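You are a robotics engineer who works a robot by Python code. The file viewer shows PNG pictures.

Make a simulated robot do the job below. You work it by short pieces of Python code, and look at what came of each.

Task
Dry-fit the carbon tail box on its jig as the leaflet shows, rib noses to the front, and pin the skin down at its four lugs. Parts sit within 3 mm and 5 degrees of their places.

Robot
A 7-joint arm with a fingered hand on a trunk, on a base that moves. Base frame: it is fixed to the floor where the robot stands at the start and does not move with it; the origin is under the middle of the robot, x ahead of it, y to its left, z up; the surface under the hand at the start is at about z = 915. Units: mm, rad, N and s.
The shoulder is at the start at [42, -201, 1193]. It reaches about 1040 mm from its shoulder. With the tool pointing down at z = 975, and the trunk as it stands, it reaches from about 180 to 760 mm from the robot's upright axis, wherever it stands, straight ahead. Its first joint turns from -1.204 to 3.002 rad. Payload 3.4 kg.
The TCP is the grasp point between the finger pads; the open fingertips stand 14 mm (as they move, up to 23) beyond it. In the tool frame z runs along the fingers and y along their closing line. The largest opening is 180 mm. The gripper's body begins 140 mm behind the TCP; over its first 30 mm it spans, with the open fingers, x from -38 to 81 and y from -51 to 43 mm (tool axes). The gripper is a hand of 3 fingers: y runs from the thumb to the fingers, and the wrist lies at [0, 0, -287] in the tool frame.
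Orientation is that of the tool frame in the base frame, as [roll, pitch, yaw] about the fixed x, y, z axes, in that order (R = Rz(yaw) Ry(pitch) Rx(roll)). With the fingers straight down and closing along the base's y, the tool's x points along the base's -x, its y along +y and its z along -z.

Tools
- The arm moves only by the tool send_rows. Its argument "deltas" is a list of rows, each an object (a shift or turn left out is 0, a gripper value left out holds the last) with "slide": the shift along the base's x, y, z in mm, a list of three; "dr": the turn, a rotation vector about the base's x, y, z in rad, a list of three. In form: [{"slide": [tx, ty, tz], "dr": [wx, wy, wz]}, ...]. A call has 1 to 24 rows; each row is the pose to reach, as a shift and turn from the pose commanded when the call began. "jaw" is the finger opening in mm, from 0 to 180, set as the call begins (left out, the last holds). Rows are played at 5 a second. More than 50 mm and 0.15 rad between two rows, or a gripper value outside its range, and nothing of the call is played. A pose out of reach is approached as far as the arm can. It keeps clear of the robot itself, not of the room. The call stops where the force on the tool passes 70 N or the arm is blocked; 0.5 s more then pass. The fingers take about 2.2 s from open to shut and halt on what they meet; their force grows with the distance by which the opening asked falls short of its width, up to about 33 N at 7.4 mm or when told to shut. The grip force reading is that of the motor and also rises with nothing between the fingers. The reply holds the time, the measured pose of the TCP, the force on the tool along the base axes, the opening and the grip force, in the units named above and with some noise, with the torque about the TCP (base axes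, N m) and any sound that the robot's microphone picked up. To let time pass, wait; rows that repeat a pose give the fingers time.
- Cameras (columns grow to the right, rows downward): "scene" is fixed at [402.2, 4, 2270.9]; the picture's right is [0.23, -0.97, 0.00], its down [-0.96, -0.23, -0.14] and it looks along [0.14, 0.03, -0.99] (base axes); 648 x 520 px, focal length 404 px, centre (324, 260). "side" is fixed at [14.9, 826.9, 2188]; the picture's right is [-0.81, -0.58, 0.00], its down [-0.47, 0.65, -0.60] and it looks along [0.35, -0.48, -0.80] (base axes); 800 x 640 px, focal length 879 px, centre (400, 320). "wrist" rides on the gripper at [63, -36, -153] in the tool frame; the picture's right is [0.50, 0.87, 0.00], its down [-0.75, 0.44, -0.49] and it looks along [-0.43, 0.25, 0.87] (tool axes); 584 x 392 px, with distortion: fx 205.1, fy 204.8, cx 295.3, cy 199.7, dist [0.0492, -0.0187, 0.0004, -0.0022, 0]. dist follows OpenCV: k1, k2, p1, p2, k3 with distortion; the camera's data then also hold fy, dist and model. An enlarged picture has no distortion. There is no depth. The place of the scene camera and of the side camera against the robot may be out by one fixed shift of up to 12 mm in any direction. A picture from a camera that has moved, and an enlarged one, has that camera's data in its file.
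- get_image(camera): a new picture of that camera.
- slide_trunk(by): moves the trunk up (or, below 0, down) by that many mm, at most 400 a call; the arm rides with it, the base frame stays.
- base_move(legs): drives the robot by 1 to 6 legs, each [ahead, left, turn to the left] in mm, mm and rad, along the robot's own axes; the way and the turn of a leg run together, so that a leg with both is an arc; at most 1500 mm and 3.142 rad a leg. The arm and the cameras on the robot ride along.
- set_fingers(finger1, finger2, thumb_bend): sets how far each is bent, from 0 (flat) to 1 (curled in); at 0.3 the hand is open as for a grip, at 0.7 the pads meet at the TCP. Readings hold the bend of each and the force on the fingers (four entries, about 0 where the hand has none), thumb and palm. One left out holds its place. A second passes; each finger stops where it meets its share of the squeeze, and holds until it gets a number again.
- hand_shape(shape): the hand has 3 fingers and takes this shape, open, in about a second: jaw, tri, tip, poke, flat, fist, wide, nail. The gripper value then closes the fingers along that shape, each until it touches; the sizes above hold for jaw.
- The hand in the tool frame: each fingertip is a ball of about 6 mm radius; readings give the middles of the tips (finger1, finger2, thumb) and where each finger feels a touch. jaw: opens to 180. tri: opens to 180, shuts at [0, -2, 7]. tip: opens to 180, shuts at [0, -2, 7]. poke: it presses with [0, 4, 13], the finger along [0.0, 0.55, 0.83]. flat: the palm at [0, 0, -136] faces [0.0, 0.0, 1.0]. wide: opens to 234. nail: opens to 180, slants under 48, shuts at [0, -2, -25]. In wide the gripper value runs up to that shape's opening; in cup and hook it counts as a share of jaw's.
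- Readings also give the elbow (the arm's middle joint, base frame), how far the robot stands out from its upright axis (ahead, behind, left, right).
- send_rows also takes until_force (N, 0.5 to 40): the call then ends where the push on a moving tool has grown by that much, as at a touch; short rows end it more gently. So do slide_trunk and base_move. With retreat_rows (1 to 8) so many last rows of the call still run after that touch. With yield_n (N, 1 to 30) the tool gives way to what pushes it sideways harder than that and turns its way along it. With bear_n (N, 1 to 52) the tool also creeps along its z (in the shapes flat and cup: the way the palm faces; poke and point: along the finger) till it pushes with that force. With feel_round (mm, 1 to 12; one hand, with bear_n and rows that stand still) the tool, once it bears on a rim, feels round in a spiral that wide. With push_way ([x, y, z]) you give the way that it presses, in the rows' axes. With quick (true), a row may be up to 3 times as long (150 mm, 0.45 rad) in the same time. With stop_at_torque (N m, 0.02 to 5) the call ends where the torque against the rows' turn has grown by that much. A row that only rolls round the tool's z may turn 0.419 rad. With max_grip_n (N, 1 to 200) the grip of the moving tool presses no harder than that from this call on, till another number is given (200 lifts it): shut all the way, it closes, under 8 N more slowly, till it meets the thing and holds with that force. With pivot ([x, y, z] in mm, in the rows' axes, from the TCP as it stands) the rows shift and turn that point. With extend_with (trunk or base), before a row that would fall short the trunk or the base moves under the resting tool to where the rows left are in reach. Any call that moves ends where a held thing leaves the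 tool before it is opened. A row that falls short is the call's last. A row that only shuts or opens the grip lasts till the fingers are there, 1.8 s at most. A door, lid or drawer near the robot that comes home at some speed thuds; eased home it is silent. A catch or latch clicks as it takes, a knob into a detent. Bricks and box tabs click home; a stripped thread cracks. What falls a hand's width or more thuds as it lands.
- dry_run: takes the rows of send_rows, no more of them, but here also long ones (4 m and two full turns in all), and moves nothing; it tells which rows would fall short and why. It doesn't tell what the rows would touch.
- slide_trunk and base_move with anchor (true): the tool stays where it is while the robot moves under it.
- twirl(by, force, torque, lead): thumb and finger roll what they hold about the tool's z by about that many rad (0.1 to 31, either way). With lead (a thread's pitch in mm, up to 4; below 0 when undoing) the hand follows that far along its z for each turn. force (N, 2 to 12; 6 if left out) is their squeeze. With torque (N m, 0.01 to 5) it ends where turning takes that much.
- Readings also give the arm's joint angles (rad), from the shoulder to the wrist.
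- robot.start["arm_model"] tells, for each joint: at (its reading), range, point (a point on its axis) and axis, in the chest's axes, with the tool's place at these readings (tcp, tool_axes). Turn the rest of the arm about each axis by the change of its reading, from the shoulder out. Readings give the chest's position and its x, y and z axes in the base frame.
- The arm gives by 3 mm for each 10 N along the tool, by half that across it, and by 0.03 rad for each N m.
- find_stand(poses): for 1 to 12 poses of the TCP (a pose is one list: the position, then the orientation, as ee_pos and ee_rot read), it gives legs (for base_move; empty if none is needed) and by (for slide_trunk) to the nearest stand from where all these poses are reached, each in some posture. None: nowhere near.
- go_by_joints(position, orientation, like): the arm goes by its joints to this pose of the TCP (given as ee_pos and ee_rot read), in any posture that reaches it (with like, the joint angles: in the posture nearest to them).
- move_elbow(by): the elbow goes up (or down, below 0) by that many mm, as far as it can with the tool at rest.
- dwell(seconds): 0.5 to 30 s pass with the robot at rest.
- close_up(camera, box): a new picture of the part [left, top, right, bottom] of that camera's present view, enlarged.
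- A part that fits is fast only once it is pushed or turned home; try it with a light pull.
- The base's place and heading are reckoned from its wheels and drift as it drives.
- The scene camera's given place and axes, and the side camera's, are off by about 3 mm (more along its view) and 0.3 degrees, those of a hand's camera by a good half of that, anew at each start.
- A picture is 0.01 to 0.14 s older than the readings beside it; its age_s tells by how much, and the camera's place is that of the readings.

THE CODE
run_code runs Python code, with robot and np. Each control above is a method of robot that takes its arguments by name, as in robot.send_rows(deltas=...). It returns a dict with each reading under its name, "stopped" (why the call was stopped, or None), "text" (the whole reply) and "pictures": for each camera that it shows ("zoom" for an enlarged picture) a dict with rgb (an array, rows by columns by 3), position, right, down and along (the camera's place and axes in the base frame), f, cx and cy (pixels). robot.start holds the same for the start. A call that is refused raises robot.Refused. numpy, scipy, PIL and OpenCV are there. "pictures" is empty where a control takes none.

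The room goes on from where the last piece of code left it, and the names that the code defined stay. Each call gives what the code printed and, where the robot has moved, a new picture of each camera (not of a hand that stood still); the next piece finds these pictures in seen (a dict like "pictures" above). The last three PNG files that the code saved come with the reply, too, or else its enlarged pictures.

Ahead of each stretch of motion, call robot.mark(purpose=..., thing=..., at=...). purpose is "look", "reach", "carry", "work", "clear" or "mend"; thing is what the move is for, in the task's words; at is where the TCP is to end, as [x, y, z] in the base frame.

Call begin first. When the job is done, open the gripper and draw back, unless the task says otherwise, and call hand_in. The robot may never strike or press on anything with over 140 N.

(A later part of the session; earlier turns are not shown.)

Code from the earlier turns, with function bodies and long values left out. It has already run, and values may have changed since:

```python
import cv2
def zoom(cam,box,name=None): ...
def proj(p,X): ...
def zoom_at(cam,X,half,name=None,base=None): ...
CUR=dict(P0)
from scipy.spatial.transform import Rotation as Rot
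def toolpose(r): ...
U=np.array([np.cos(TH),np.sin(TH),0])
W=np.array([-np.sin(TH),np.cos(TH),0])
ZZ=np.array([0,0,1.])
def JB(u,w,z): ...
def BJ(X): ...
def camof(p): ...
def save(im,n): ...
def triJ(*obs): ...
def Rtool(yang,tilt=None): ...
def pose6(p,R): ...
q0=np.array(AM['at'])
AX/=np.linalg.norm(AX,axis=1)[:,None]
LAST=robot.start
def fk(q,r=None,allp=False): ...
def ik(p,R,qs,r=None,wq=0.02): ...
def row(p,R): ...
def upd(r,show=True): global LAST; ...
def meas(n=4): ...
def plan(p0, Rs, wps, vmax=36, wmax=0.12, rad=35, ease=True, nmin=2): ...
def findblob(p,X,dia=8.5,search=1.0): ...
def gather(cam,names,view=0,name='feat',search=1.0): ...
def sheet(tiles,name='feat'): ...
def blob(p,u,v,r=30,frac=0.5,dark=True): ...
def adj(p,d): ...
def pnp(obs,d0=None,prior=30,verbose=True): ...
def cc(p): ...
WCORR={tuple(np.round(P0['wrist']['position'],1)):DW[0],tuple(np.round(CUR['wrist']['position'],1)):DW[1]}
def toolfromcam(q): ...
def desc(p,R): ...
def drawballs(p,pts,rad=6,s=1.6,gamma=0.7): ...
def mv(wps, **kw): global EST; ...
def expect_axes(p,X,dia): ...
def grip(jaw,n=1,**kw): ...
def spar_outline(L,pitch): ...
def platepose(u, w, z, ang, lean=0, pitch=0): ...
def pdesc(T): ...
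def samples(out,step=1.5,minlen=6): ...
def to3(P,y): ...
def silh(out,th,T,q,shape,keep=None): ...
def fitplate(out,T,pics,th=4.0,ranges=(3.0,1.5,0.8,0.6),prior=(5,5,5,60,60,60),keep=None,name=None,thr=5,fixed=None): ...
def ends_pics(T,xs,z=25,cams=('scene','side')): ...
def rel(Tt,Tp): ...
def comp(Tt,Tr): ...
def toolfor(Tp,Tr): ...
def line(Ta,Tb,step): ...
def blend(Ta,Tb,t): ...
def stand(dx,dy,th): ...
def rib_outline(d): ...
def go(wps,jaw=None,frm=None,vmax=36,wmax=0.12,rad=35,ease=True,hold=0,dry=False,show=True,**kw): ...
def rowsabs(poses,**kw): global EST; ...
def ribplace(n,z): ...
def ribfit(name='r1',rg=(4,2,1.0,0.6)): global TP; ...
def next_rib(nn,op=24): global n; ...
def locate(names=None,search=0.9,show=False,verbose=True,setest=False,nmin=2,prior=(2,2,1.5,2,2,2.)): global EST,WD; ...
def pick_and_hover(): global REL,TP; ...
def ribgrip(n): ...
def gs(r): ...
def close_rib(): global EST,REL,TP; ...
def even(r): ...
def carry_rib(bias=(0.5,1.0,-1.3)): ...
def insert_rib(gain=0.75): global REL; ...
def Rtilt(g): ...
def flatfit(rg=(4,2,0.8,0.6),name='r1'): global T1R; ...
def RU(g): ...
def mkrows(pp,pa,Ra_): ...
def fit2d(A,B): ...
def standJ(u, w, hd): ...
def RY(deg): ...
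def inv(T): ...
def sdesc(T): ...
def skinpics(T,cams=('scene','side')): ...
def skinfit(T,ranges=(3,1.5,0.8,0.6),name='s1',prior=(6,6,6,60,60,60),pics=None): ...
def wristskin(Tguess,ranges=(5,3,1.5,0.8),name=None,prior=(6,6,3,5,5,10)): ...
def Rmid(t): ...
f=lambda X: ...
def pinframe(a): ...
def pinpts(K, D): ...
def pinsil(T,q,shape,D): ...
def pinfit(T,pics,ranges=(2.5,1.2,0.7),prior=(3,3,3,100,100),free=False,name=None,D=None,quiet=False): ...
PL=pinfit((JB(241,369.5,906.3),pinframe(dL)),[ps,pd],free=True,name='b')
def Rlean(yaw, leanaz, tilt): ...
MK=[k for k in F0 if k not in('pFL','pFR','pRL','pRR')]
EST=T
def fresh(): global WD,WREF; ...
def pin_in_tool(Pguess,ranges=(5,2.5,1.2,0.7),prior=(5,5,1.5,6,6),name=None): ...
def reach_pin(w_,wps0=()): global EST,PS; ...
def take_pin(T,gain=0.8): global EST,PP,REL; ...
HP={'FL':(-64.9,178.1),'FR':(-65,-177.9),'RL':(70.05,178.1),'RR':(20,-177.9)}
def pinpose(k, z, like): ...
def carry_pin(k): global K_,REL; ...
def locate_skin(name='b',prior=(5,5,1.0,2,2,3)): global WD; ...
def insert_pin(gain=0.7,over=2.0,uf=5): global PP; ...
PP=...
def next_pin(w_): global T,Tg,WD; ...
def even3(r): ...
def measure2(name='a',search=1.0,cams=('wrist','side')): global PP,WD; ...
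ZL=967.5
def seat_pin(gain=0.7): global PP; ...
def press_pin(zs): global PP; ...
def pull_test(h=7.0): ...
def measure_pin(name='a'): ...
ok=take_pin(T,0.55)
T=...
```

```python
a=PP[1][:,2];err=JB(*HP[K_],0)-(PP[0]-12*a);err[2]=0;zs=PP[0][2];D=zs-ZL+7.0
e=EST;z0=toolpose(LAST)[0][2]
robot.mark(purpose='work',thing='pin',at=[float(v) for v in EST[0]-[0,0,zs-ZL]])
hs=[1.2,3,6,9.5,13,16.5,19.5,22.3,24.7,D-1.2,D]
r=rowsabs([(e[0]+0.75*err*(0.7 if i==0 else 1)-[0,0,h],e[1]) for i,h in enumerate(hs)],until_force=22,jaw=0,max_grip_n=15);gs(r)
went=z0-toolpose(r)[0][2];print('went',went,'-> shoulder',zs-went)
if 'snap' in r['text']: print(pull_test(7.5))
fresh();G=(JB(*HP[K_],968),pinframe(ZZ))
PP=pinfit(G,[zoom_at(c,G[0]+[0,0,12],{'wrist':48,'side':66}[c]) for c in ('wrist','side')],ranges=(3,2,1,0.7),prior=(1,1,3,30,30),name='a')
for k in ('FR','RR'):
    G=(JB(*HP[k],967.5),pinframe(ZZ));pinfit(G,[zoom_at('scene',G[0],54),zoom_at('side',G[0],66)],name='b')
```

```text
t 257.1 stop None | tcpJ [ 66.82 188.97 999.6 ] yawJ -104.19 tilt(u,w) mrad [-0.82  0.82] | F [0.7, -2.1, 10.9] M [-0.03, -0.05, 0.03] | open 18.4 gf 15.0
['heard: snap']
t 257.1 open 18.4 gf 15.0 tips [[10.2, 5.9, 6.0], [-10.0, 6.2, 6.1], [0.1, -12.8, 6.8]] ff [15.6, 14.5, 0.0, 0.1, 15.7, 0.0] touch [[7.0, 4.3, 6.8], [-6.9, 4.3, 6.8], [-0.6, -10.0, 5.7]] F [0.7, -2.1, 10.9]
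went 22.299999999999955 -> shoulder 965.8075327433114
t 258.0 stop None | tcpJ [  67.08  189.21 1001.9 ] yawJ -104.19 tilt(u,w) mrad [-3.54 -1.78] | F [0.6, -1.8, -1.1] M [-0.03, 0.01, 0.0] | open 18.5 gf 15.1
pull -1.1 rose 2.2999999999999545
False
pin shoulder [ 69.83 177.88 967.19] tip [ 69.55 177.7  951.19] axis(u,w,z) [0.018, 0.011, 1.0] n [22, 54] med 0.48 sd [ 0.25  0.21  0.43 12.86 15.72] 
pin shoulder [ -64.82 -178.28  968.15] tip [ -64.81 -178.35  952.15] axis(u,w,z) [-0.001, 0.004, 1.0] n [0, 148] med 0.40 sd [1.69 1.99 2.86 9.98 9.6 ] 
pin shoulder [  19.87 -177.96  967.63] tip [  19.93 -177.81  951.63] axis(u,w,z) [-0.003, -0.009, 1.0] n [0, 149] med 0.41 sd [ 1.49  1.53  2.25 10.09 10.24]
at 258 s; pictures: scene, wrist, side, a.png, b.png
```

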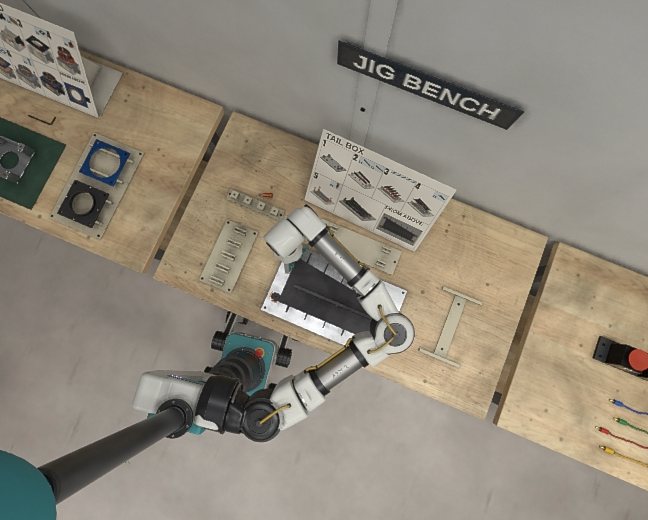

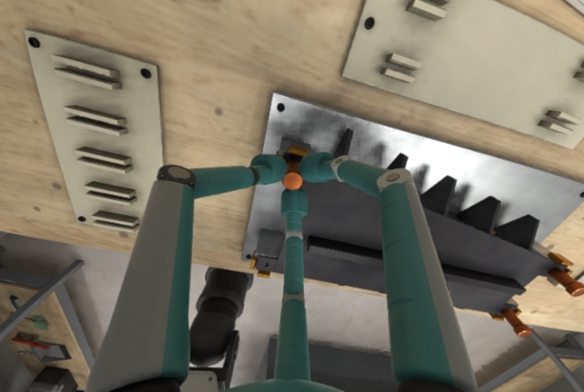

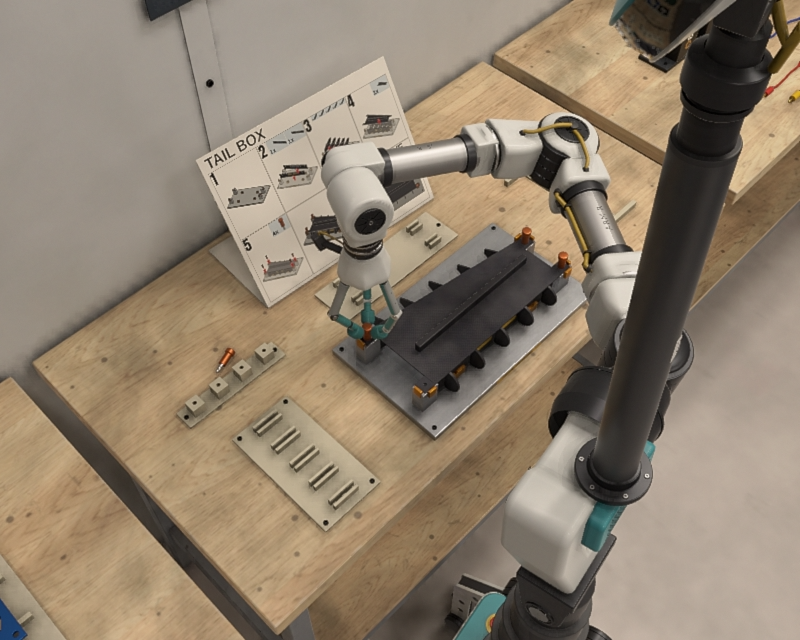

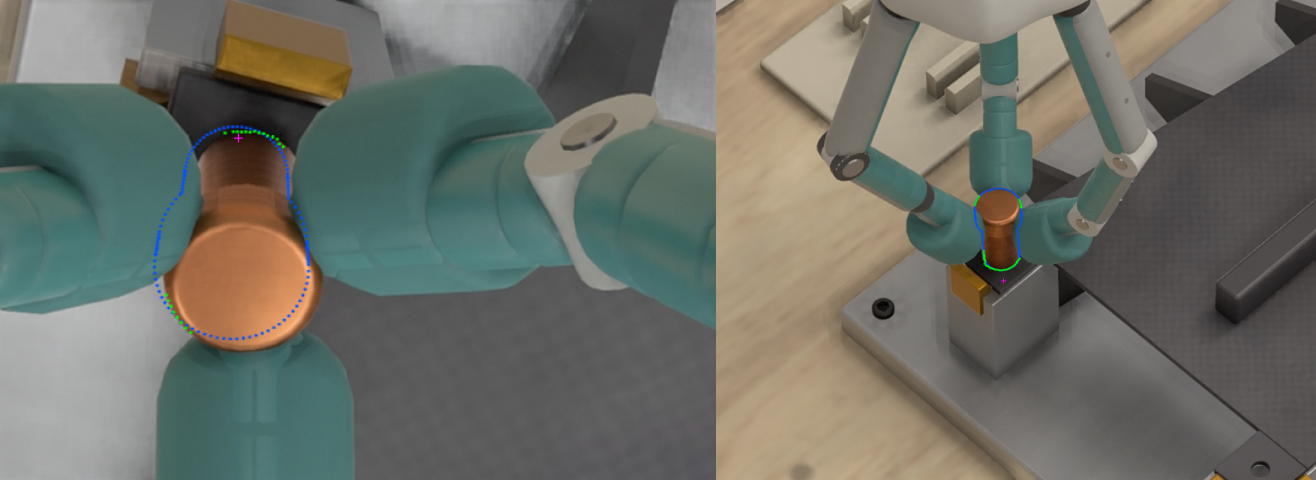

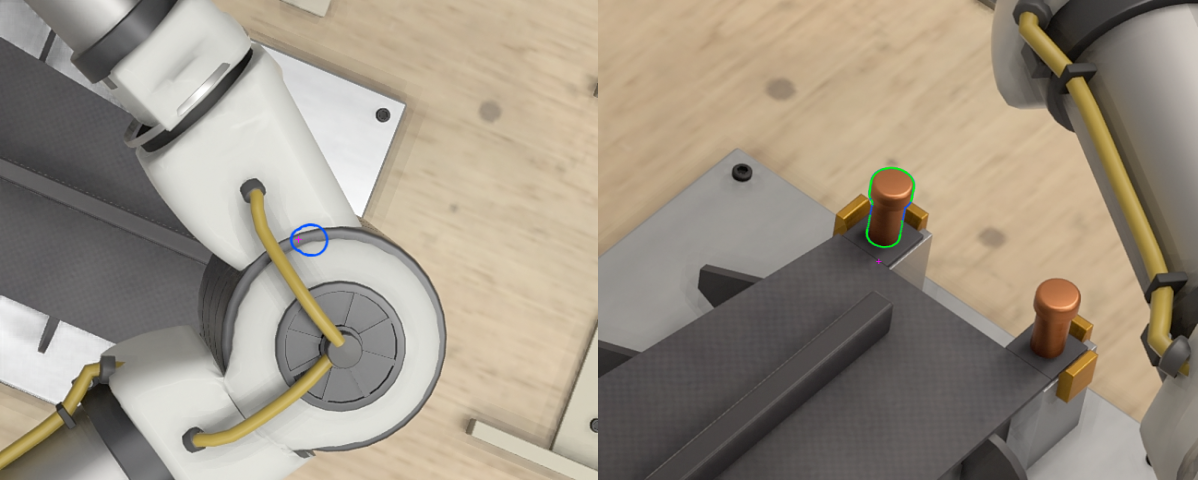

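```python
fresh()
PL=pinfit(PL,[zoom_at('scene',PL[0],54),zoom_at('side',PL[0],66)])
pa=zoom('scene',[300,110,480,260],'a');pb=zoom('side',[180,40,450,320],'b')
def hand_spheres(T,rs,cap=11.):
    out=[]
    for az,r in zip((30,150,-90),rs):
        d=np.array([np.cos(np.radians(az)),np.sin(np.radians(az)),0]);z=np.array([0,0,1.])
        B=r*d+7*z;Dp=B+27*d-20*z;P=B+43*d-69*z;Kn=28*d-140*z
        out.append(('ball',B,6.))
        ld=(Dp-B)/np.linalg.norm(Dp-B);n1=np.cross(ld,z);n1/=np.linalg.norm(n1);n2=np.cross(ld,n1)
        for t in (4,10,17):
            for ph in np.arange(12)*np.pi/6: out.append(('cap',B+t*ld+(cap-3)*(np.cos(ph)*n1+np.sin(ph)*n2),3.))
        for t in np.linspace(0.6,1,4): out.append(('link',B+t*(Dp-B),7.5))
        for t in np.linspace(0.15,1,7): out.append(('link',Dp+t*(P-Dp),8.5))
        for t in np.linspace(0.15,1,7): out.append(('link',P+t*(Kn-P),10))
    return np.array([o[0] for o in out]),np.array([BJ(T[0]+T[1]@o[1]) for o in out]),np.array([o[2] for o in out])
def dbox(X,lo,hi): return np.linalg.norm(np.maximum(0,np.maximum(np.array(lo)-X,X-np.array(hi))),axis=1)
RACK=[((188,w-12,890),(212,w+12,926.9)) for w in (305,355,405,455)]+[((180,274,890),(220,484,905.2))]
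BENCH=[((-160,-590,800),(440,590,899.6))]
def clear(T,rs,boxes):
    k,X,r=hand_spheres(T,rs);d=np.min([dbox(X,*b) for b in boxes],0)-r
    return {c:round(float(d[k==c].min()),1) for c in ('ball','cap','link')}
aL=PL[1][:,2];azL=np.degrees(np.arctan2(aL@W,aL@U))%360;print('head-end azimuth',azL)
def liegrip(th,dl,s=27.6,up=0.5):
    R=Rlean(azL+dl,azL+dl,th);C=PL[0]+s*aL+[0,0,up];return C-R@[0,7.5,7.],R
for th in (28,32,36,40):
    for dl in (0,4,8):
        T_=liegrip(th,dl);q,e=ik(*T_,np.array([1.41,0.3,-1.27,0.65,-1.28,1.54,-1.58]));P=fk(q,None,True)
        j5=P[4]+(P[5]-P[4])@(ax5:=(lambda v:v/np.linalg.norm(v))(fk(q,None,True)[5]-P[4]))*0*ax5
        print(th,dl,'rack',clear(T_,(20.3,20.3,20.3),RACK),'bench',clear(T_,(20.3,)*3,BENCH),'wrist',BJ(P[5]).round(),q.round(2))
for az in (0,-10,-20):
    for be in (50,55):
        R=Rlean(180+az,az,be);T_=(JB(-65,178,995)-R@[0,7.5,7.],R);q,e=ik(*T_,np.array([1.36,1.0,-1.3,1.7,-0.8,1.8,1.0]));P=fk(q,None,True)
        print('insert',az,be,q.round(2),round(e,1),'elbow',BJ(P[3]).round(),'wrist',BJ(P[5]).round())
```

```text
pin shoulder [241.67 368.77 906.3 ] tip [236.44 383.84 905.06] axis(u,w,z) [0.327, -0.942, 0.078] n [175, 155] med 0.42 sd [ 0.38  0.18  0.12 13.68 27.87] 
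head-end azimuth 289.1377294578677
28 0 rack {'ball': 9.1, 'cap': 0.3, 'link': -1.2} bench {'ball': 2.1, 'cap': -1.1, 'link': 7.4} wrist [ 294.  218. 1172.] [ 1.43  0.43 -1.3   0.9  -1.36  1.47 -1.31]
28 4 rack {'ball': 9.6, 'cap': 1.5, 'link': 1.7} bench {'ball': 2.1, 'cap': -1.1, 'link': 7.4} wrist [ 302.  222. 1172.] [ 1.44  0.41 -1.3   0.85 -1.35  1.51 -1.4 ]
28 8 rack {'ball': 10.3, 'cap': 2.5, 'link': 4.7} bench {'ball': 2.1, 'cap': -1.1, 'link': 7.4} wrist [ 311.  226. 1172.] [ 1.45  0.38 -1.31  0.79 -1.34  1.55 -1.49]
32 0 rack {'ball': 9.0, 'cap': 0.0, 'link': -1.1} bench {'ball': 1.9, 'cap': -1.5, 'link': 6.3} wrist [ 300.  201. 1162.] [ 1.4   0.45 -1.27  0.89 -1.32  1.46 -1.35]
32 4 rack {'ball': 9.6, 'cap': 1.0, 'link': 2.1} bench {'ball': 1.9, 'cap': -1.5, 'link': 6.3} wrist [ 309.  205. 1162.] [ 1.41  0.42 -1.27  0.82 -1.31  1.51 -1.44]
32 8 rack {'ball': 10.2, 'cap': 2.0, 'link': 5.1} bench {'ball': 1.9, 'cap': -1.5, 'link': 6.3} wrist [ 319.  210. 1162.] [ 1.42  0.38 -1.28  0.75 -1.3   1.55 -1.54]
36 0 rack {'ball': 8.9, 'cap': -0.2, 'link': -0.8} bench {'ball': 1.8, 'cap': -2.0, 'link': 5.2} wrist [ 305.  185. 1151.] [ 1.37  0.46 -1.23  0.87 -1.28  1.46 -1.4 ]
36 4 rack {'ball': 9.5, 'cap': 0.4, 'link': 2.4} bench {'ball': 1.8, 'cap': -2.0, 'link': 5.2} wrist [ 316.  189. 1151.] [ 1.38  0.42 -1.24  0.8  -1.27  1.51 -1.49]
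36 8 rack {'ball': 10.2, 'cap': 1.6, 'link': 4.1} bench {'ball': 1.8, 'cap': -2.0, 'link': 5.2} wrist [ 327.  194. 1151.] [ 1.4   0.38 -1.25  0.71 -1.26  1.56 -1.58]
40 0 rack {'ball': 8.9, 'cap': -0.9, 'link': -0.5} bench {'ball': 1.6, 'cap': -2.4, 'link': 4.1} wrist [ 311.  169. 1139.] [ 1.33  0.47 -1.2   0.85 -1.23  1.46 -1.44]
40 4 rack {'ball': 9.5, 'cap': -0.1, 'link': 1.5} bench {'ball': 1.6, 'cap': -2.4, 'link': 4.1} wrist [ 323.  174. 1139.] [ 1.35  0.42 -1.21  0.76 -1.22  1.51 -1.53]
40 8 rack {'ball': 10.1, 'cap': 1.2, 'link': 2.9} bench {'ball': 1.6, 'cap': -2.4, 'link': 4.1} wrist [ 334.  179. 1139.] [ 1.37  0.38 -1.22  0.67 -1.22  1.57 -1.63]
insert 0 50 [ 1.43  0.76 -1.46  1.57 -0.95  2.    1.13] 0.0 elbow [ -23. -125. 1148.] wrist [ 165.  178. 1178.]
insert 0 55 [ 1.45  0.75 -1.54  1.51 -0.88  2.01  1.09] 0.0 elbow [ -19. -119. 1149.] wrist [ 180.  178. 1158.]
insert -10 50 [ 1.41  0.85 -1.44  1.61 -0.91  1.91  1.23] 0.0 elbow [ -42. -155. 1146.] wrist [ 162.  138. 1178.]
insert -10 55 [ 1.38  0.84 -1.45  1.56 -0.87  1.94  1.2 ] 0.0 elbow [ -40. -149. 1137.] wrist [ 177.  135. 1158.]
insert -20 50 [ 1.38  0.95 -1.42  1.67 -0.88  1.8   1.32] 0.0 elbow [ -65. -184. 1146.] wrist [ 151.   99. 1178.]
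insert -20 55 [ 1.35  0.94 -1.43  1.62 -0.83  1.83  1.29] 0.0 elbow [ -64. -181. 1138.] wrist [ 166.   94. 1158.]
at 258 s; pictures: a.png, b.png
```

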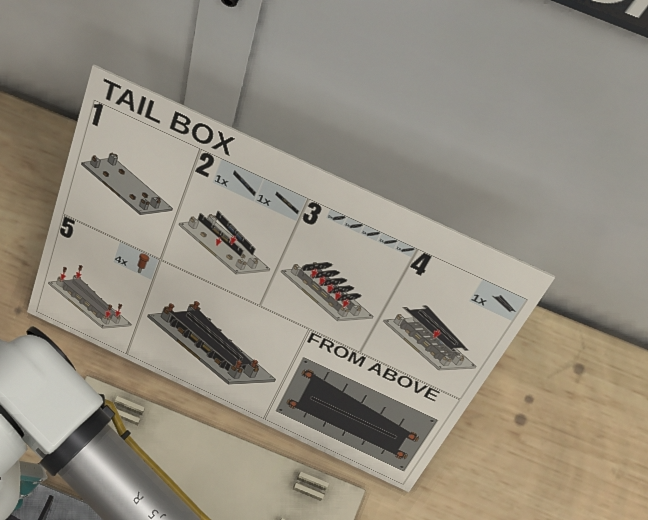

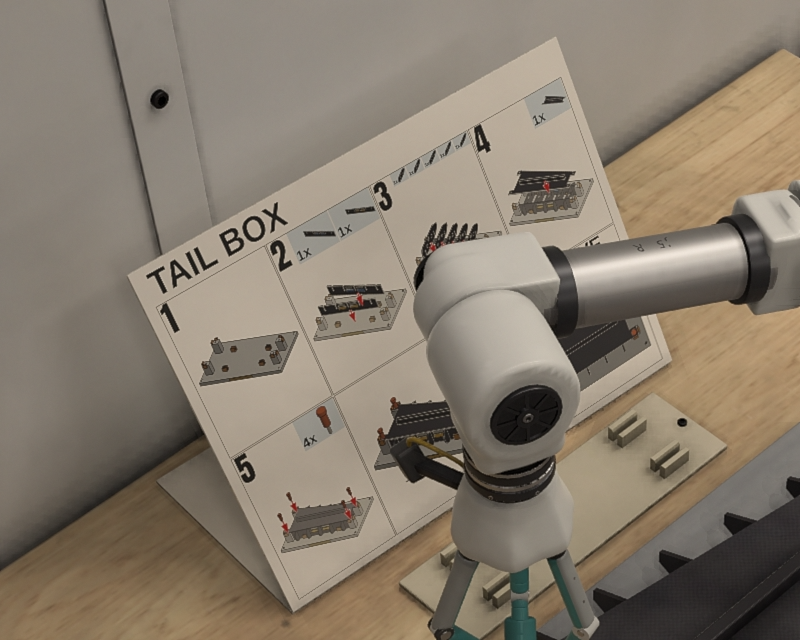

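```python
TL=triJ((pa,93,66),(pb,128,274));TRr=triJ((pa,555,277),(pb,556,38));BL=triJ((pa,27,312),(pb,291,611));print(TL,TRr,BL)
TL,TRr,BL=TL[0],TRr[0],BL[0]
BOARD=np.array([TL+(TRr-TL)*a+(BL-TL)*b for a in np.linspace(0,1,85) for b in np.linspace(0,1,61)])
from scipy.spatial import cKDTree
BT=cKDTree(BOARD)
def axes_at(q):
    R=np.eye(3);out=[];Rc=np.array(LAST['chest axes']).T
    for i in range(7):
        out.append(Rc@R@AX[i]);R=R@Rot.from_rotvec(AX[i]*(q[i]-q0[i])).as_matrix()
    return out
def disc(c,ax,r,n=24):
    F=pinframe(ax);ph=np.arange(n)*2*np.pi/n;return c+r*(np.cos(ph)[:,None]*F[:,0]+np.sin(ph)[:,None]*F[:,1])
def arm_points(q,T):
    # surface points of hand body, wrist housings and forearm, tied to the true tool pose T
    P=fk(q,None,True);A=axes_at(q);p,R=fk(q);off=T[0]-p;pts=[]
    for t in np.linspace(-112,0,7): pts.append(disc(P[5]+off+t*A[5],A[5],44))
    for t in np.linspace(0,48,4): pts.append(disc(P[5]+off+t*A[5],A[5],44))
    c5=P[4]+A[4]*((P[5]-P[4])@A[4])
    for t in np.linspace(-200,-40,9): pts.append(disc(c5+off+t*A[4],A[4],44))
    for z,r in ((-140,48),(-165,48),(-190,40),(-220,42),(-250,44)): pts.append(disc(T[0]+T[1][:,2]*z,T[1][:,2],r))
    pts.append(disc(T[0]+T[1]@[63,-36,-160],T[1][:,2],22))
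    return np.vstack(pts)
qc=np.array(LAST['joint angles']);X=arm_points(qc,EST);ims=[]
for cam,box in (('scene',[250,180,382,286]),('side',[280,100,480,350])):
    p=zoom(cam,box);im=p['rgb'].copy()
    for u,v in proj(cc(p),X): cv2.circle(im,(int(u),int(v)),1,(255,0,0),-1)
    ims.append(cv2.resize(im,(int(im.shape[1]*600/im.shape[0]),600)))
save(np.hstack(ims),'a')
for th in (28,32,36,40):
    for dl in (4,7):
        T_=liegrip(th,dl);q,e=ik(*T_,np.array([1.41,0.3,-1.27,0.65,-1.28,1.54,-1.58]))
        print(th,dl,'board clearance %.0f'%BT.query([BJ(x) for x in arm_points(q,T_)])[0].min())
JIGB=[((-77,-166,950),(57,166,967.5)),((-77,166,950),(-53,190,967.5)),((-78,161,914),(-52,195,964.4)),((-85,168,960),(-78,188,972.5)),((-75,191,960),(-55,198,972.5)),((-15.5,-140,960),(-4.5,140,985)),((61,169,960),(79,187,1000))]
for al in (33,37,41,45):
    D_=13.2/np.sin(np.radians(al))
    for az in (-12,-20,-45):
        R=Rlean(180+az,az,90-al)
        print('alpha',al,'az',az,[ (dep,min(clear((JB(-65,178,967.5+16-dep+27.6)-R@[0,7.5,7.],R),(15,15,D_-7.5),JIGB).values())) for dep in (8,12,16)])
```

```text
(array([ 430.48,  220.93, 1165.27]), [0.24, 0.24]) (array([ 409.77, -198.26, 1162.09]), [0.43, 0.43]) (array([281.63, 230.17, 905.19]), [1.13, 1.13])
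28 4 board clearance 6
28 7 board clearance 3
32 4 board clearance 1
32 7 board clearance 2
36 4 board clearance 2
36 7 board clearance 2
40 4 board clearance 1
40 7 board clearance 1
alpha 33 az -12 [(8, -3.1), (12, -6.6), (16, -8.5)]
alpha 33 az -20 [(8, -4.0), (12, -7.5), (16, -8.5)]
alpha 33 az -45 [(8, -8.5), (12, -8.5), (16, -8.5)]
alpha 37 az -12 [(8, 1.4), (12, -2.3), (16, -5.3)]
alpha 37 az -20 [(8, 1.1), (12, -2.9), (16, -6.9)]
alpha 37 az -45 [(8, -7.8), (12, -8.5), (16, -8.5)]
alpha 41 az -12 [(8, 5.9), (12, 2.0), (16, -1.8)]
alpha 41 az -20 [(8, 5.7), (12, 1.7), (16, -2.3)]
alpha 41 az -45 [(8, -3.5), (12, -6.1), (16, -8.5)]
alpha 45 az -12 [(8, 10.1), (12, 6.2), (16, 2.2)]
alpha 45 az -20 [(8, 9.2), (12, 5.3), (16, 1.5)]
alpha 45 az -45 [(8, 1.4), (12, -1.9), (16, -5.2)]
at 258 s; pictures: a.png
```

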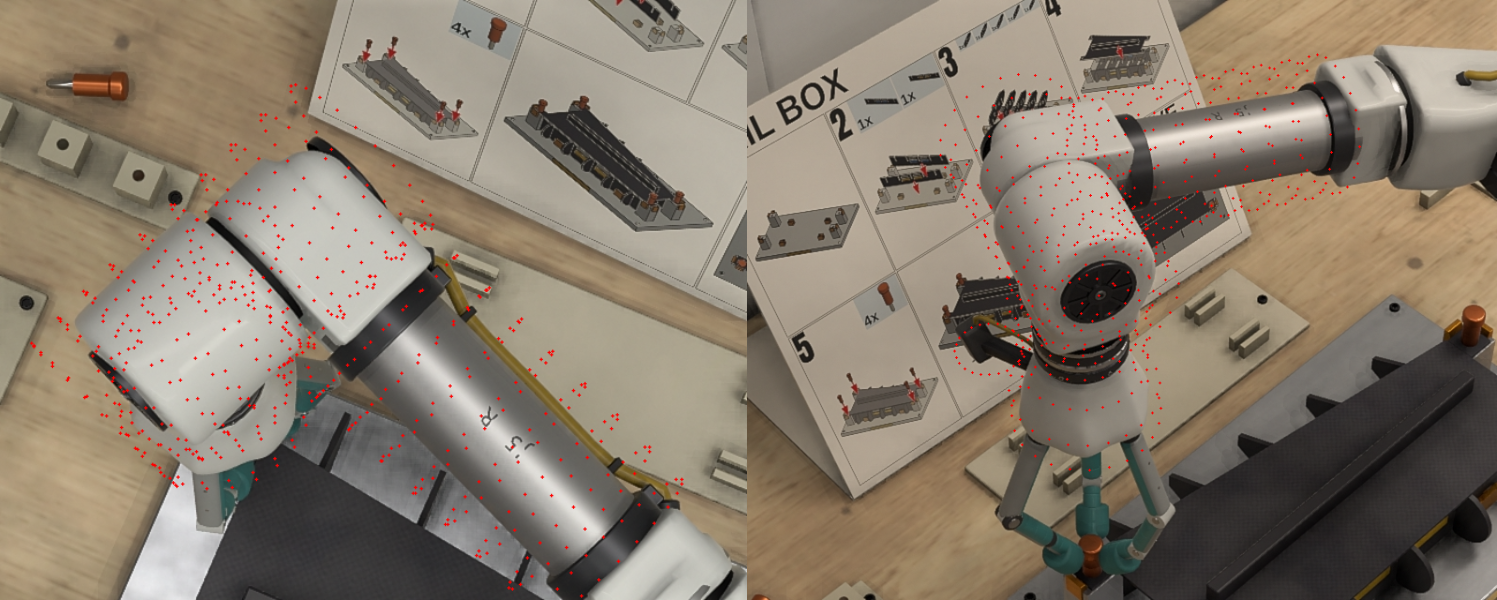

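```python
for th in (0,6,12,18):
    for dl in (-6,0,4,8):
        T_=liegrip(th,dl);q,e=ik(*T_,np.array([1.6,0.3,-1.45,1.0,-1.5,1.54,-1.2]))
        print(th,dl,'rack',clear(T_,(20.3,20.3,47),RACK),'bench',clear(T_,(20.3,20.3,47),BENCH),'board %.0f'%BT.query([BJ(x) for x in arm_points(q,T_)])[0].min(),q.round(2))
for (u_,w_,ph) in ((290,345,195),(295,345,205),(300,350,215),(300,350,230)):
    for th in (45,):
        R=Rlean(ph,ph,th);T_=(JB(u_,w_,909.5)-R@[0,7.5,7.],R);q,e=ik(*T_,np.array([1.5,0.7,-1.4,1.6,-2.2,1.3,0.3]));X=np.array([BJ(x) for x in arm_points(q,T_)])
        print(u_,w_,ph,th,'rack',clear(T_,(20.3,20.3,13),RACK),'bench',clear(T_,(20.3,20.3,13),BENCH),'board %.0f'%BT.query(X)[0].min(),'jig %.0f'%dbox(X,(-90,-200,900),(90,200,1000)).min(),q.round(2),round(e,1),'elbow',BJ(fk(q,None,True)[3]).round())
for az in (-15,-25,-40,-60):
    R=Rlean(180+az,az,40);T_=(JB(-65,178,995)-R@[0,7.5,7.],R);q,e=ik(*T_,np.array([1.36,1.0,-1.3,1.7,-0.8,1.8,1.0]));X=np.array([BJ(x) for x in arm_points(q,T_)])
    print(az,clear(T_,(15,15,10),JIGB),q.round(2),'jig %.0f'%dbox(X,(-90,-200,900),(90,200,1000)).min())
```

```text
0 -6 rack {'ball': 8.7, 'cap': 1.9, 'link': -4.2} bench {'ball': 3.3, 'cap': 2.3, 'link': 13.8} board 98 [ 1.62  0.25 -1.54  0.9  -1.6   1.58 -0.98]
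0 0 rack {'ball': 7.4, 'cap': 2.3, 'link': -1.8} bench {'ball': 3.3, 'cap': 2.3, 'link': 13.8} board 98 [ 1.62  0.25 -1.54  0.9  -1.6   1.58 -1.08]
0 4 rack {'ball': 4.0, 'cap': -0.2, 'link': -0.5} bench {'ball': 3.3, 'cap': 2.3, 'link': 13.8} board 98 [ 1.62  0.25 -1.54  0.9  -1.6   1.58 -1.15]
0 8 rack {'ball': 0.9, 'cap': -2.6, 'link': -5.0} bench {'ball': 3.3, 'cap': 2.3, 'link': 13.8} board 99 [ 1.62  0.25 -1.55  0.91 -1.6   1.58 -1.22]
6 -6 rack {'ball': 8.6, 'cap': 1.4, 'link': -4.6} bench {'ball': 3.1, 'cap': 1.6, 'link': 12.7} board 76 [ 1.59  0.31 -1.5   0.93 -1.55  1.54 -1.01]
6 0 rack {'ball': 9.3, 'cap': 2.3, 'link': -1.5} bench {'ball': 3.1, 'cap': 1.6, 'link': 12.7} board 74 [ 1.59  0.3  -1.5   0.92 -1.55  1.55 -1.12]
6 4 rack {'ball': 7.3, 'cap': 2.0, 'link': 0.7} bench {'ball': 3.1, 'cap': 1.6, 'link': 12.7} board 73 [ 1.59  0.3  -1.5   0.91 -1.54  1.56 -1.2 ]
6 8 rack {'ball': 5.2, 'cap': -2.1, 'link': -0.3} bench {'ball': 3.1, 'cap': 1.6, 'link': 12.7} board 73 [ 1.59  0.29 -1.5   0.9  -1.54  1.56 -1.27]
12 -6 rack {'ball': 8.5, 'cap': 1.0, 'link': -4.2} bench {'ball': 2.8, 'cap': 1.0, 'link': 11.3} board 56 [ 1.55  0.36 -1.45  0.96 -1.5   1.5  -1.05]
12 0 rack {'ball': 9.3, 'cap': 2.0, 'link': -1.0} bench {'ball': 2.8, 'cap': 1.0, 'link': 11.3} board 52 [ 1.55  0.35 -1.45  0.92 -1.49  1.52 -1.17]
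12 4 rack {'ball': 9.9, 'cap': 2.9, 'link': 1.0} bench {'ball': 2.8, 'cap': 1.0, 'link': 11.3} board 50 [ 1.56  0.34 -1.45  0.9  -1.49  1.53 -1.25]
12 8 rack {'ball': 8.6, 'cap': 0.6, 'link': 3.4} bench {'ball': 2.8, 'cap': 1.0, 'link': 11.3} board 48 [ 1.56  0.32 -1.45  0.88 -1.48  1.55 -1.33]
18 -6 rack {'ball': 8.4, 'cap': 0.5, 'link': -4.9} bench {'ball': 2.5, 'cap': 0.3, 'link': 9.9} board 43 [ 1.51  0.41 -1.41  0.97 -1.45  1.46 -1.09]
18 0 rack {'ball': 9.2, 'cap': 1.6, 'link': -1.7} bench {'ball': 2.5, 'cap': 0.3, 'link': 9.9} board 36 [ 1.52  0.39 -1.41  0.92 -1.44  1.49 -1.22]
18 4 rack {'ball': 9.8, 'cap': 2.6, 'link': 0.8} bench {'ball': 2.5, 'cap': 0.3, 'link': 9.9} board 32 [ 1.52  0.37 -1.41  0.89 -1.43  1.51 -1.3 ]
18 8 rack {'ball': 9.6, 'cap': 3.7, 'link': 3.6} bench {'ball': 2.5, 'cap': 0.3, 'link': 9.9} board 28 [ 1.52  0.35 -1.41  0.85 -1.43  1.54 -1.39]
290 345 195 45 rack {'ball': 57.7, 'cap': 42.1, 'link': 8.8} bench {'ball': 2.0, 'cap': -2.3, 'link': 3.3} board 122 jig 85 [ 1.33  0.56 -1.26  1.69 -2.47  1.3   1.02] 0.0 elbow [   1.  -54. 1109.]
295 345 205 45 rack {'ball': 59.9, 'cap': 44.3, 'link': 3.4} bench {'ball': 2.0, 'cap': -2.3, 'link': 3.3} board 101 jig 83 [ 1.32  0.62 -1.26  1.67 -2.35  1.14  0.81] 0.0 elbow [  -8.  -79. 1113.]
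300 350 215 45 rack {'ball': 62.4, 'cap': 47.1, 'link': 4.7} bench {'ball': 2.0, 'cap': -2.3, 'link': 3.3} board 80 jig 76 [ 1.33  0.66 -1.27  1.6  -2.19  0.98  0.55] 0.0 elbow [ -13.  -93. 1115.]
300 350 230 45 rack {'ball': 59.4, 'cap': 44.2, 'link': 5.9} bench {'ball': 2.0, 'cap': -2.3, 'link': 3.3} board 52 jig 66 [ 1.28  0.7  -1.24  1.49 -1.88  0.86  0.04] 0.0 elbow [ -22. -106. 1105.]
-15 {'ball': 10.3, 'cap': 5.3, 'link': 6.7} [ 1.45  0.93 -1.4   1.75 -1.    1.81  1.34] jig 72
-25 {'ball': 10.3, 'cap': 4.2, 'link': 4.8} [ 1.43  1.01 -1.38  1.8  -0.98  1.72  1.45] jig 72
-40 {'ball': 10.3, 'cap': 4.2, 'link': -2.5} [ 1.39  1.15 -1.36  1.9  -0.97  1.57  1.62] jig 72
-60 {'ball': 10.3, 'cap': 4.2, 'link': 6.7} [ 1.35  1.34 -1.33  2.06 -0.98  1.34  1.85] jig 72
at 258 s; pictures: none, as the robot has not moved
```

```python
Tg=liegrip(15,7);print(clear(Tg,(20.3,20.3,32),RACK),clear(Tg,(20.3,20.3,32),BENCH),desc(*Tg))
robot.mark(purpose='clear',thing='pin',at=[float(v) for v in EST[0]+[0,0,40]])
r=robot.set_fingers(finger1=0.636,finger2=0.636,thumb_bend=0.586);upd(r);gs(r)
robot.mark(purpose='reach',thing='pin',at=[float(v) for v in Tg[0]])
wps=[(EST[0]+[0,0,38],None),(Tg[0]+[0,0,85],Tg[1]),(Tg[0]+[0,0,32],None)]
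r=mv(wps,rad=34,vmax=36,wmax=0.12);gs(r);print(r['joint angles'],BJ(np.array(r['elbow'])))
fresh();T=locate(MK,prior=(4,4,1.5,2,2,2.),search=1.1,show=True)
if T is not None: WD=WCORR[tuple(np.round(CUR['wrist']['position'],1))]
Pw=pinfit(PL,[zoom_at('wrist',PL[0]+aL*15,48)],prior=(1,1,1,5,5),name='a')
```

```text
{'ball': 10.3, 'cap': 3.6, 'link': 2.8} {'ball': 2.7, 'cap': 0.7, 'link': 10.6} J [248.3  347.65 917.64] yaw -63.86 tilt [-114.02  232.35]
t 258.9 stop None | tcpJ [  67.32  190.26 1001.3 ] yawJ -104.19 tilt(u,w) mrad [-3.3  -0.81] | F [-0.4, -0.4, 0.8] M [-0.03, 0.0, 0.0] | open 32.1 gf 0.0
t 258.9 open 32.1 gf 0.0 tips [[19.9, 11.0, 7.4], [-19.0, 11.7, 5.0], [0.5, -32.7, 6.3]] ff [0.0, 0.0, 0.0, 0.1, 0.1, 0.0] touch None F [-0.4, -0.4, 0.8]
t 261.8 stop None | tcpJ [244.06 362.26 952.7 ] yawJ -62.99 tilt(u,w) mrad [-119.35  227.27] | F [0.8, -0.2, -0.3] M [0.0, 0.0, -0.05] | open 32.4 gf 0.1
t 261.8 open 32.4 gf 0.1 tips [[19.2, 11.3, 7.0], [-18.6, 10.5, 7.3], [-0.6, -32.5, 6.8]] ff [0.0, 0.0, 0.0, 0.0, 0.1, 0.1] touch None F [0.8, -0.2, -0.3]
[1.583, 0.323, -1.414, 0.888, -1.449, 1.583, -1.302] [  32.19   41.42 1195.7 ]
d [  3.66 -17.43  -1.24  -3.3   -0.59 -13.74] sd [0.32 0.41 0.53 1.32 1.58 0.9 ] 
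  res {'jsRL': (0.3, -0.4), 'prH': (0.1, -0.3), 'rrFL': (0.2, -0.2), 'rrRR': (-0.3, 0.4), 'srL': (-0.3, 0.4)}
est   J [248.3  347.65 949.64] yaw -63.86 tilt [-114.02  232.35]
read  J [244.06 362.26 952.7 ] yaw -62.99 tilt [-119.35  227.27]
pnp   J [250.29 347.33 950.54] yaw -63.92 tilt [-115.68  228.11]
pin shoulder [241.89 368.92 906.44] tip [236.9  384.1  905.51] axis(u,w,z) [0.312, -0.948, 0.058] n [156] med 0.37 sd [ 0.31  0.68  0.08 10.78  5.29]
at 262 s; pictures: scene, wrist, side, feat.png, a.png
```

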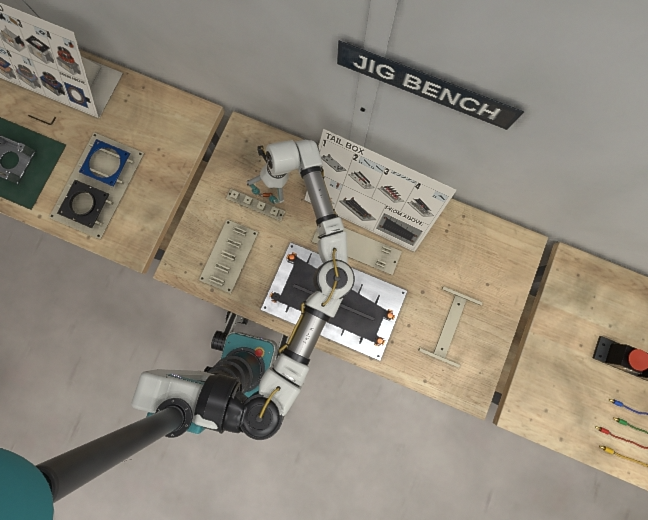

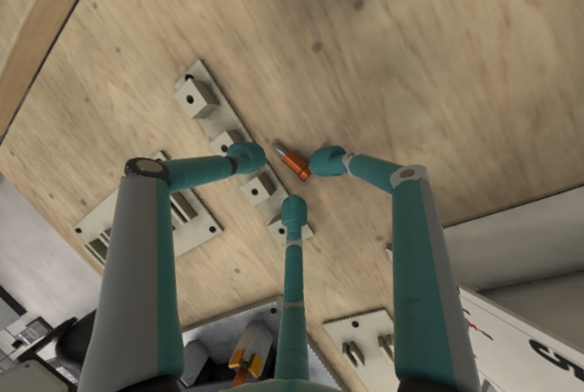

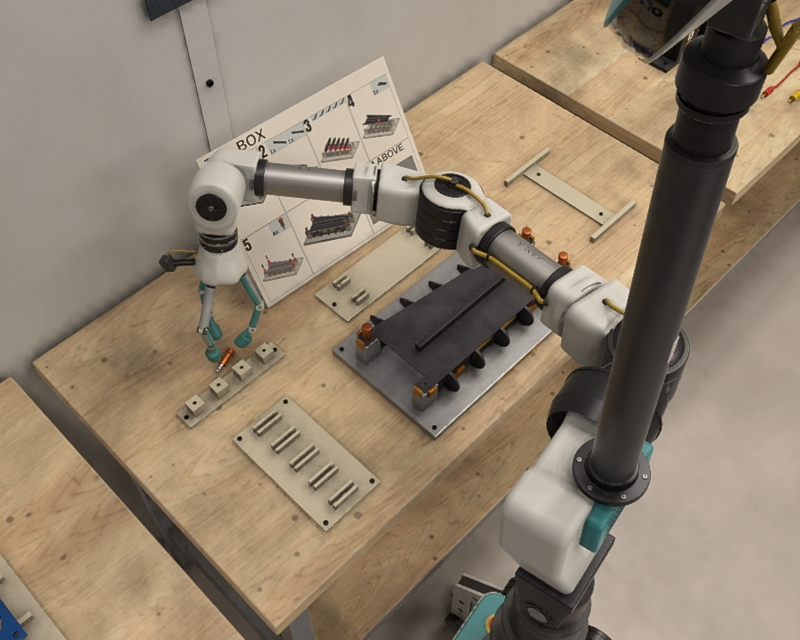

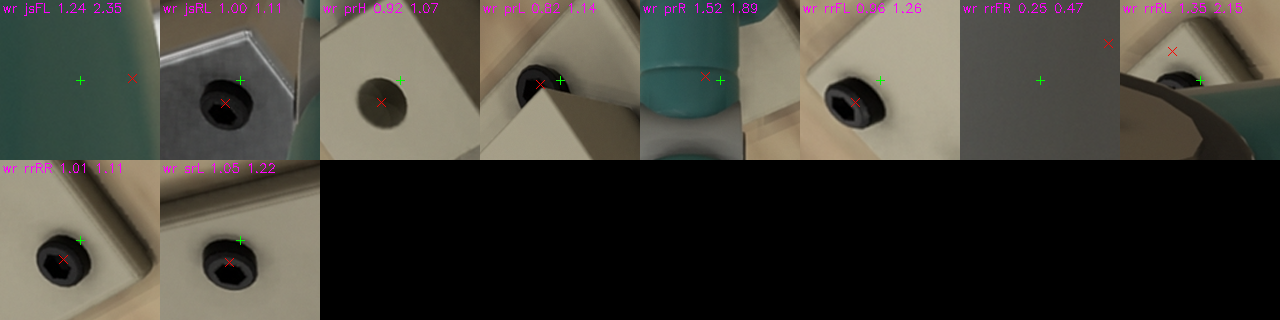

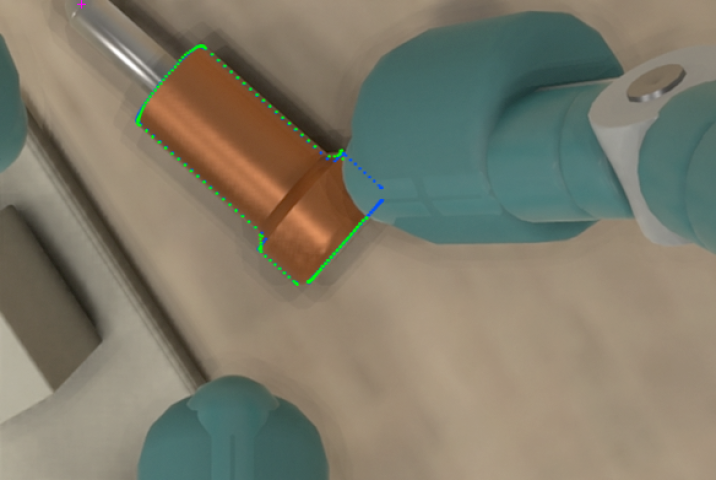

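```python
EST=blend(EST,T,0.7)
Tg2=(Tg[0]+1.0*U,Tg[1])
r=rowsabs(line(EST,Tg2,4.6),until_force=3);gs(r)
def tips_vs_pin(T,P,r=None):
    r=r or LAST;a=P[1][:,2];nn=np.cross(ZZ,a);nn/=np.linalg.norm(nn);up=np.cross(a,nn)
    for nm,t in zip(('f1','f2','th'),r['fingertips']):
        d=T[0]+T[1]@np.array(t)-P[0];print(nm,'s %.1f side %.1f up %.1f'%(d@a,d@nn,d@up),end=' | ')
    print()
fresh();T=locate(MK,prior=(3,3,1.5,2,2,2.),search=1.0,verbose=False)
if T is not None: WD=WCORR[tuple(np.round(CUR['wrist']['position'],1))];tips_vs_pin(T,PL)
zoom_at('wrist',PL[0]+aL*20,70,'a');zoom_at('side',PL[0]+aL*20,50,'b')
```

```text
t 264.1 stop None | tcpJ [241.92 363.64 918.4 ] yawJ -63.01 tilt(u,w) mrad [-117.4   228.27] | F [0.2, 0.1, 0.0] M [0.01, 0.04, 0.02] | open 32.4 gf 0.1
t 264.1 open 32.4 gf 0.1 tips [[19.2, 11.3, 7.0], [-18.6, 10.5, 7.3], [-0.6, -32.5, 6.8]] ff [0.1, 0.0, 0.0, 0.0, 0.0, 0.0] touch None F [0.2, 0.1, 0.0]
est   J [249.3  347.65 917.64] yaw -63.86 tilt [-114.02  232.35]
read  J [241.92 363.64 918.4 ] yaw -63.01 tilt [-117.4   228.27]
pnp   J [248.34 348.77 916.77] yaw -63.93 tilt [-114.79  228.23]
f1 s 27.8 side 19.9 up -1.4 | f2 s 31.5 side -17.7 up -1.7 | th s -10.8 side -4.9 up 13.1 |
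at 264 s; pictures: scene, wrist, side, a.png, b.png
```

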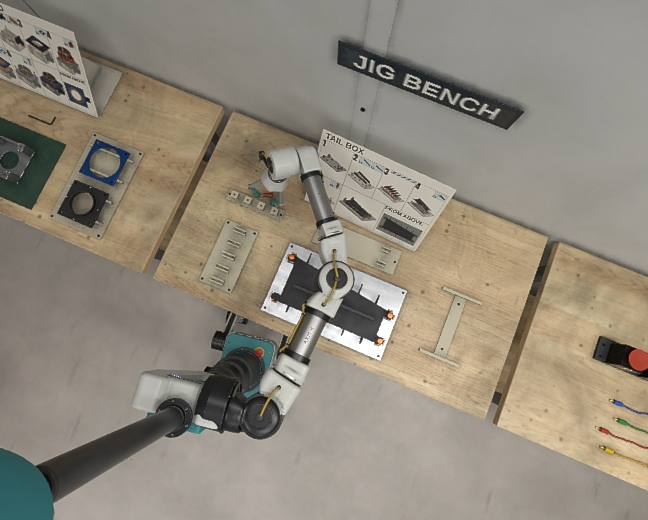

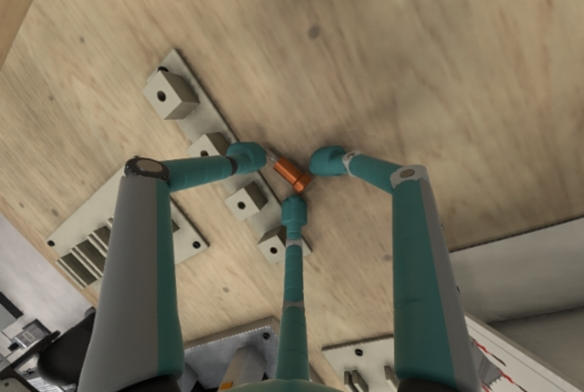

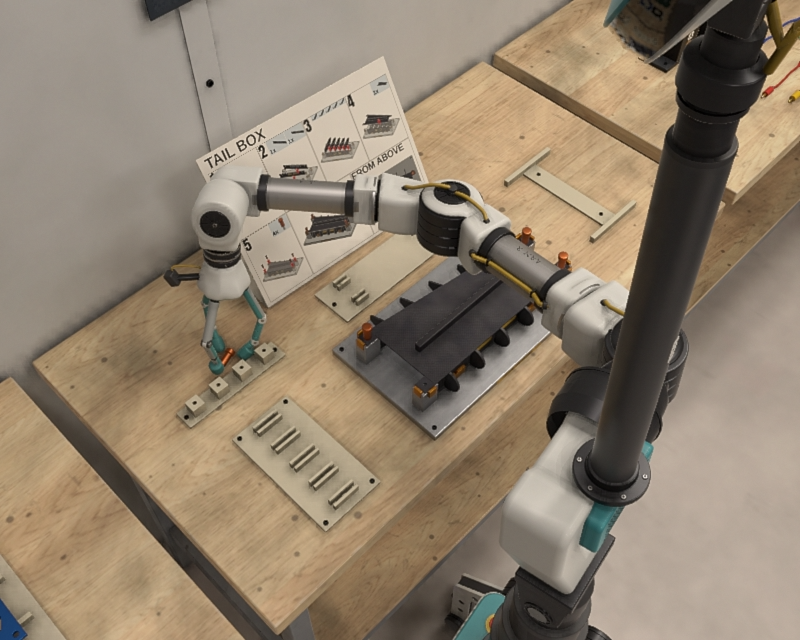

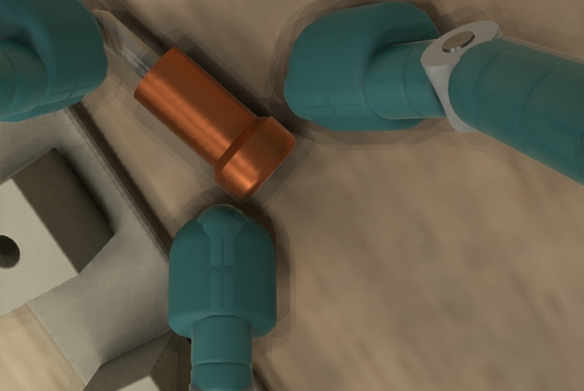

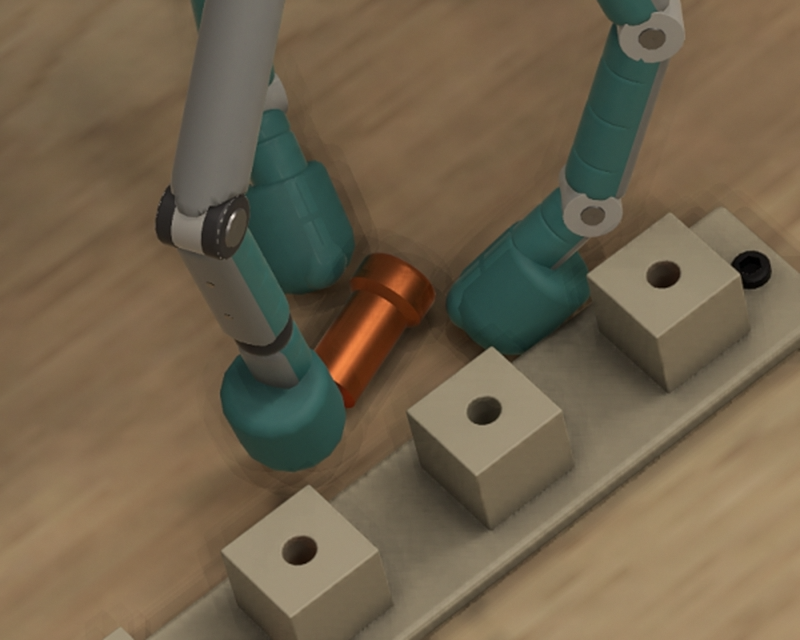

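```python
EST=blend(EST,T,0.8)
r=rowsabs([(EST[0]+1.0*aL+[0,0,0.5],EST[1])],max_grip_n=10)
r=robot.set_fingers(finger1=0.72,finger2=0.72);upd(r);gs(r);print(r['bend'])
fresh();T=locate(MK,prior=(3,3,1.5,2,2,2.),search=1.0,verbose=False)
if T is not None: WD=WCORR[tuple(np.round(CUR['wrist']['position'],1))]
PP=pinfit(PL,[zoom_at(c,PL[0]+aL*15,{'wrist':48,'side':66,'scene':54}[c]) for c in ('wrist','side','scene')],ranges=(4,2,1,0.7),name='a')
tips_vs_pin(T,PP)
```

```text
t 264.7 stop None | tcpJ [243.09 362.01 919.4 ] yawJ -63.01 tilt(u,w) mrad [-117.4   228.27] | F [0.5, 0.2, 0.1] M [0.01, 0.01, 0.01] | open 32.4 gf 0.0
t 265.9 stop None | tcpJ [243.11 361.91 919.4 ] yawJ -63.01 tilt(u,w) mrad [-117.4   228.27] | F [0.5, -0.3, -0.1] M [0.01, 0.01, -0.02] | open 26.2 gf 3.5
t 265.9 open 26.2 gf 3.5 tips [[12.7, 6.4, 7.2], [-12.8, 7.7, 6.6], [-0.5, -33.6, 7.3]] ff [2.9, 3.1, 0.0, 0.0, 0.0, 0.0] touch [[6.8, 5.2, 7.4], [-8.9, 5.9, 6.9], None] F [0.5, -0.3, -0.1]
[0.67, 0.66, 0.58]
est   J [248.86 347.61 917.53] yaw -63.92 tilt [-114.63  229.05]
read  J [243.11 361.91 919.4 ] yaw -63.01 tilt [-117.4   228.27]
pnp   J [248.75 347.47 917.48] yaw -63.99 tilt [-115.21  228.34]
pin shoulder [238.44 370.21 906.25] tip [232.18 384.88 904.9 ] axis(u,w,z) [0.391, -0.917, 0.085] n [111, 82, 117] med 0.45 sd [ 0.24  0.21  0.08 13.64 14.19] 
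f1 s 28.8 side 13.4 up 0.2 | f2 s 31.5 side -11.9 up 0.3 | th s -8.2 side -1.7 up 13.5 |
at 266 s; pictures: scene, wrist, side, a.png
```

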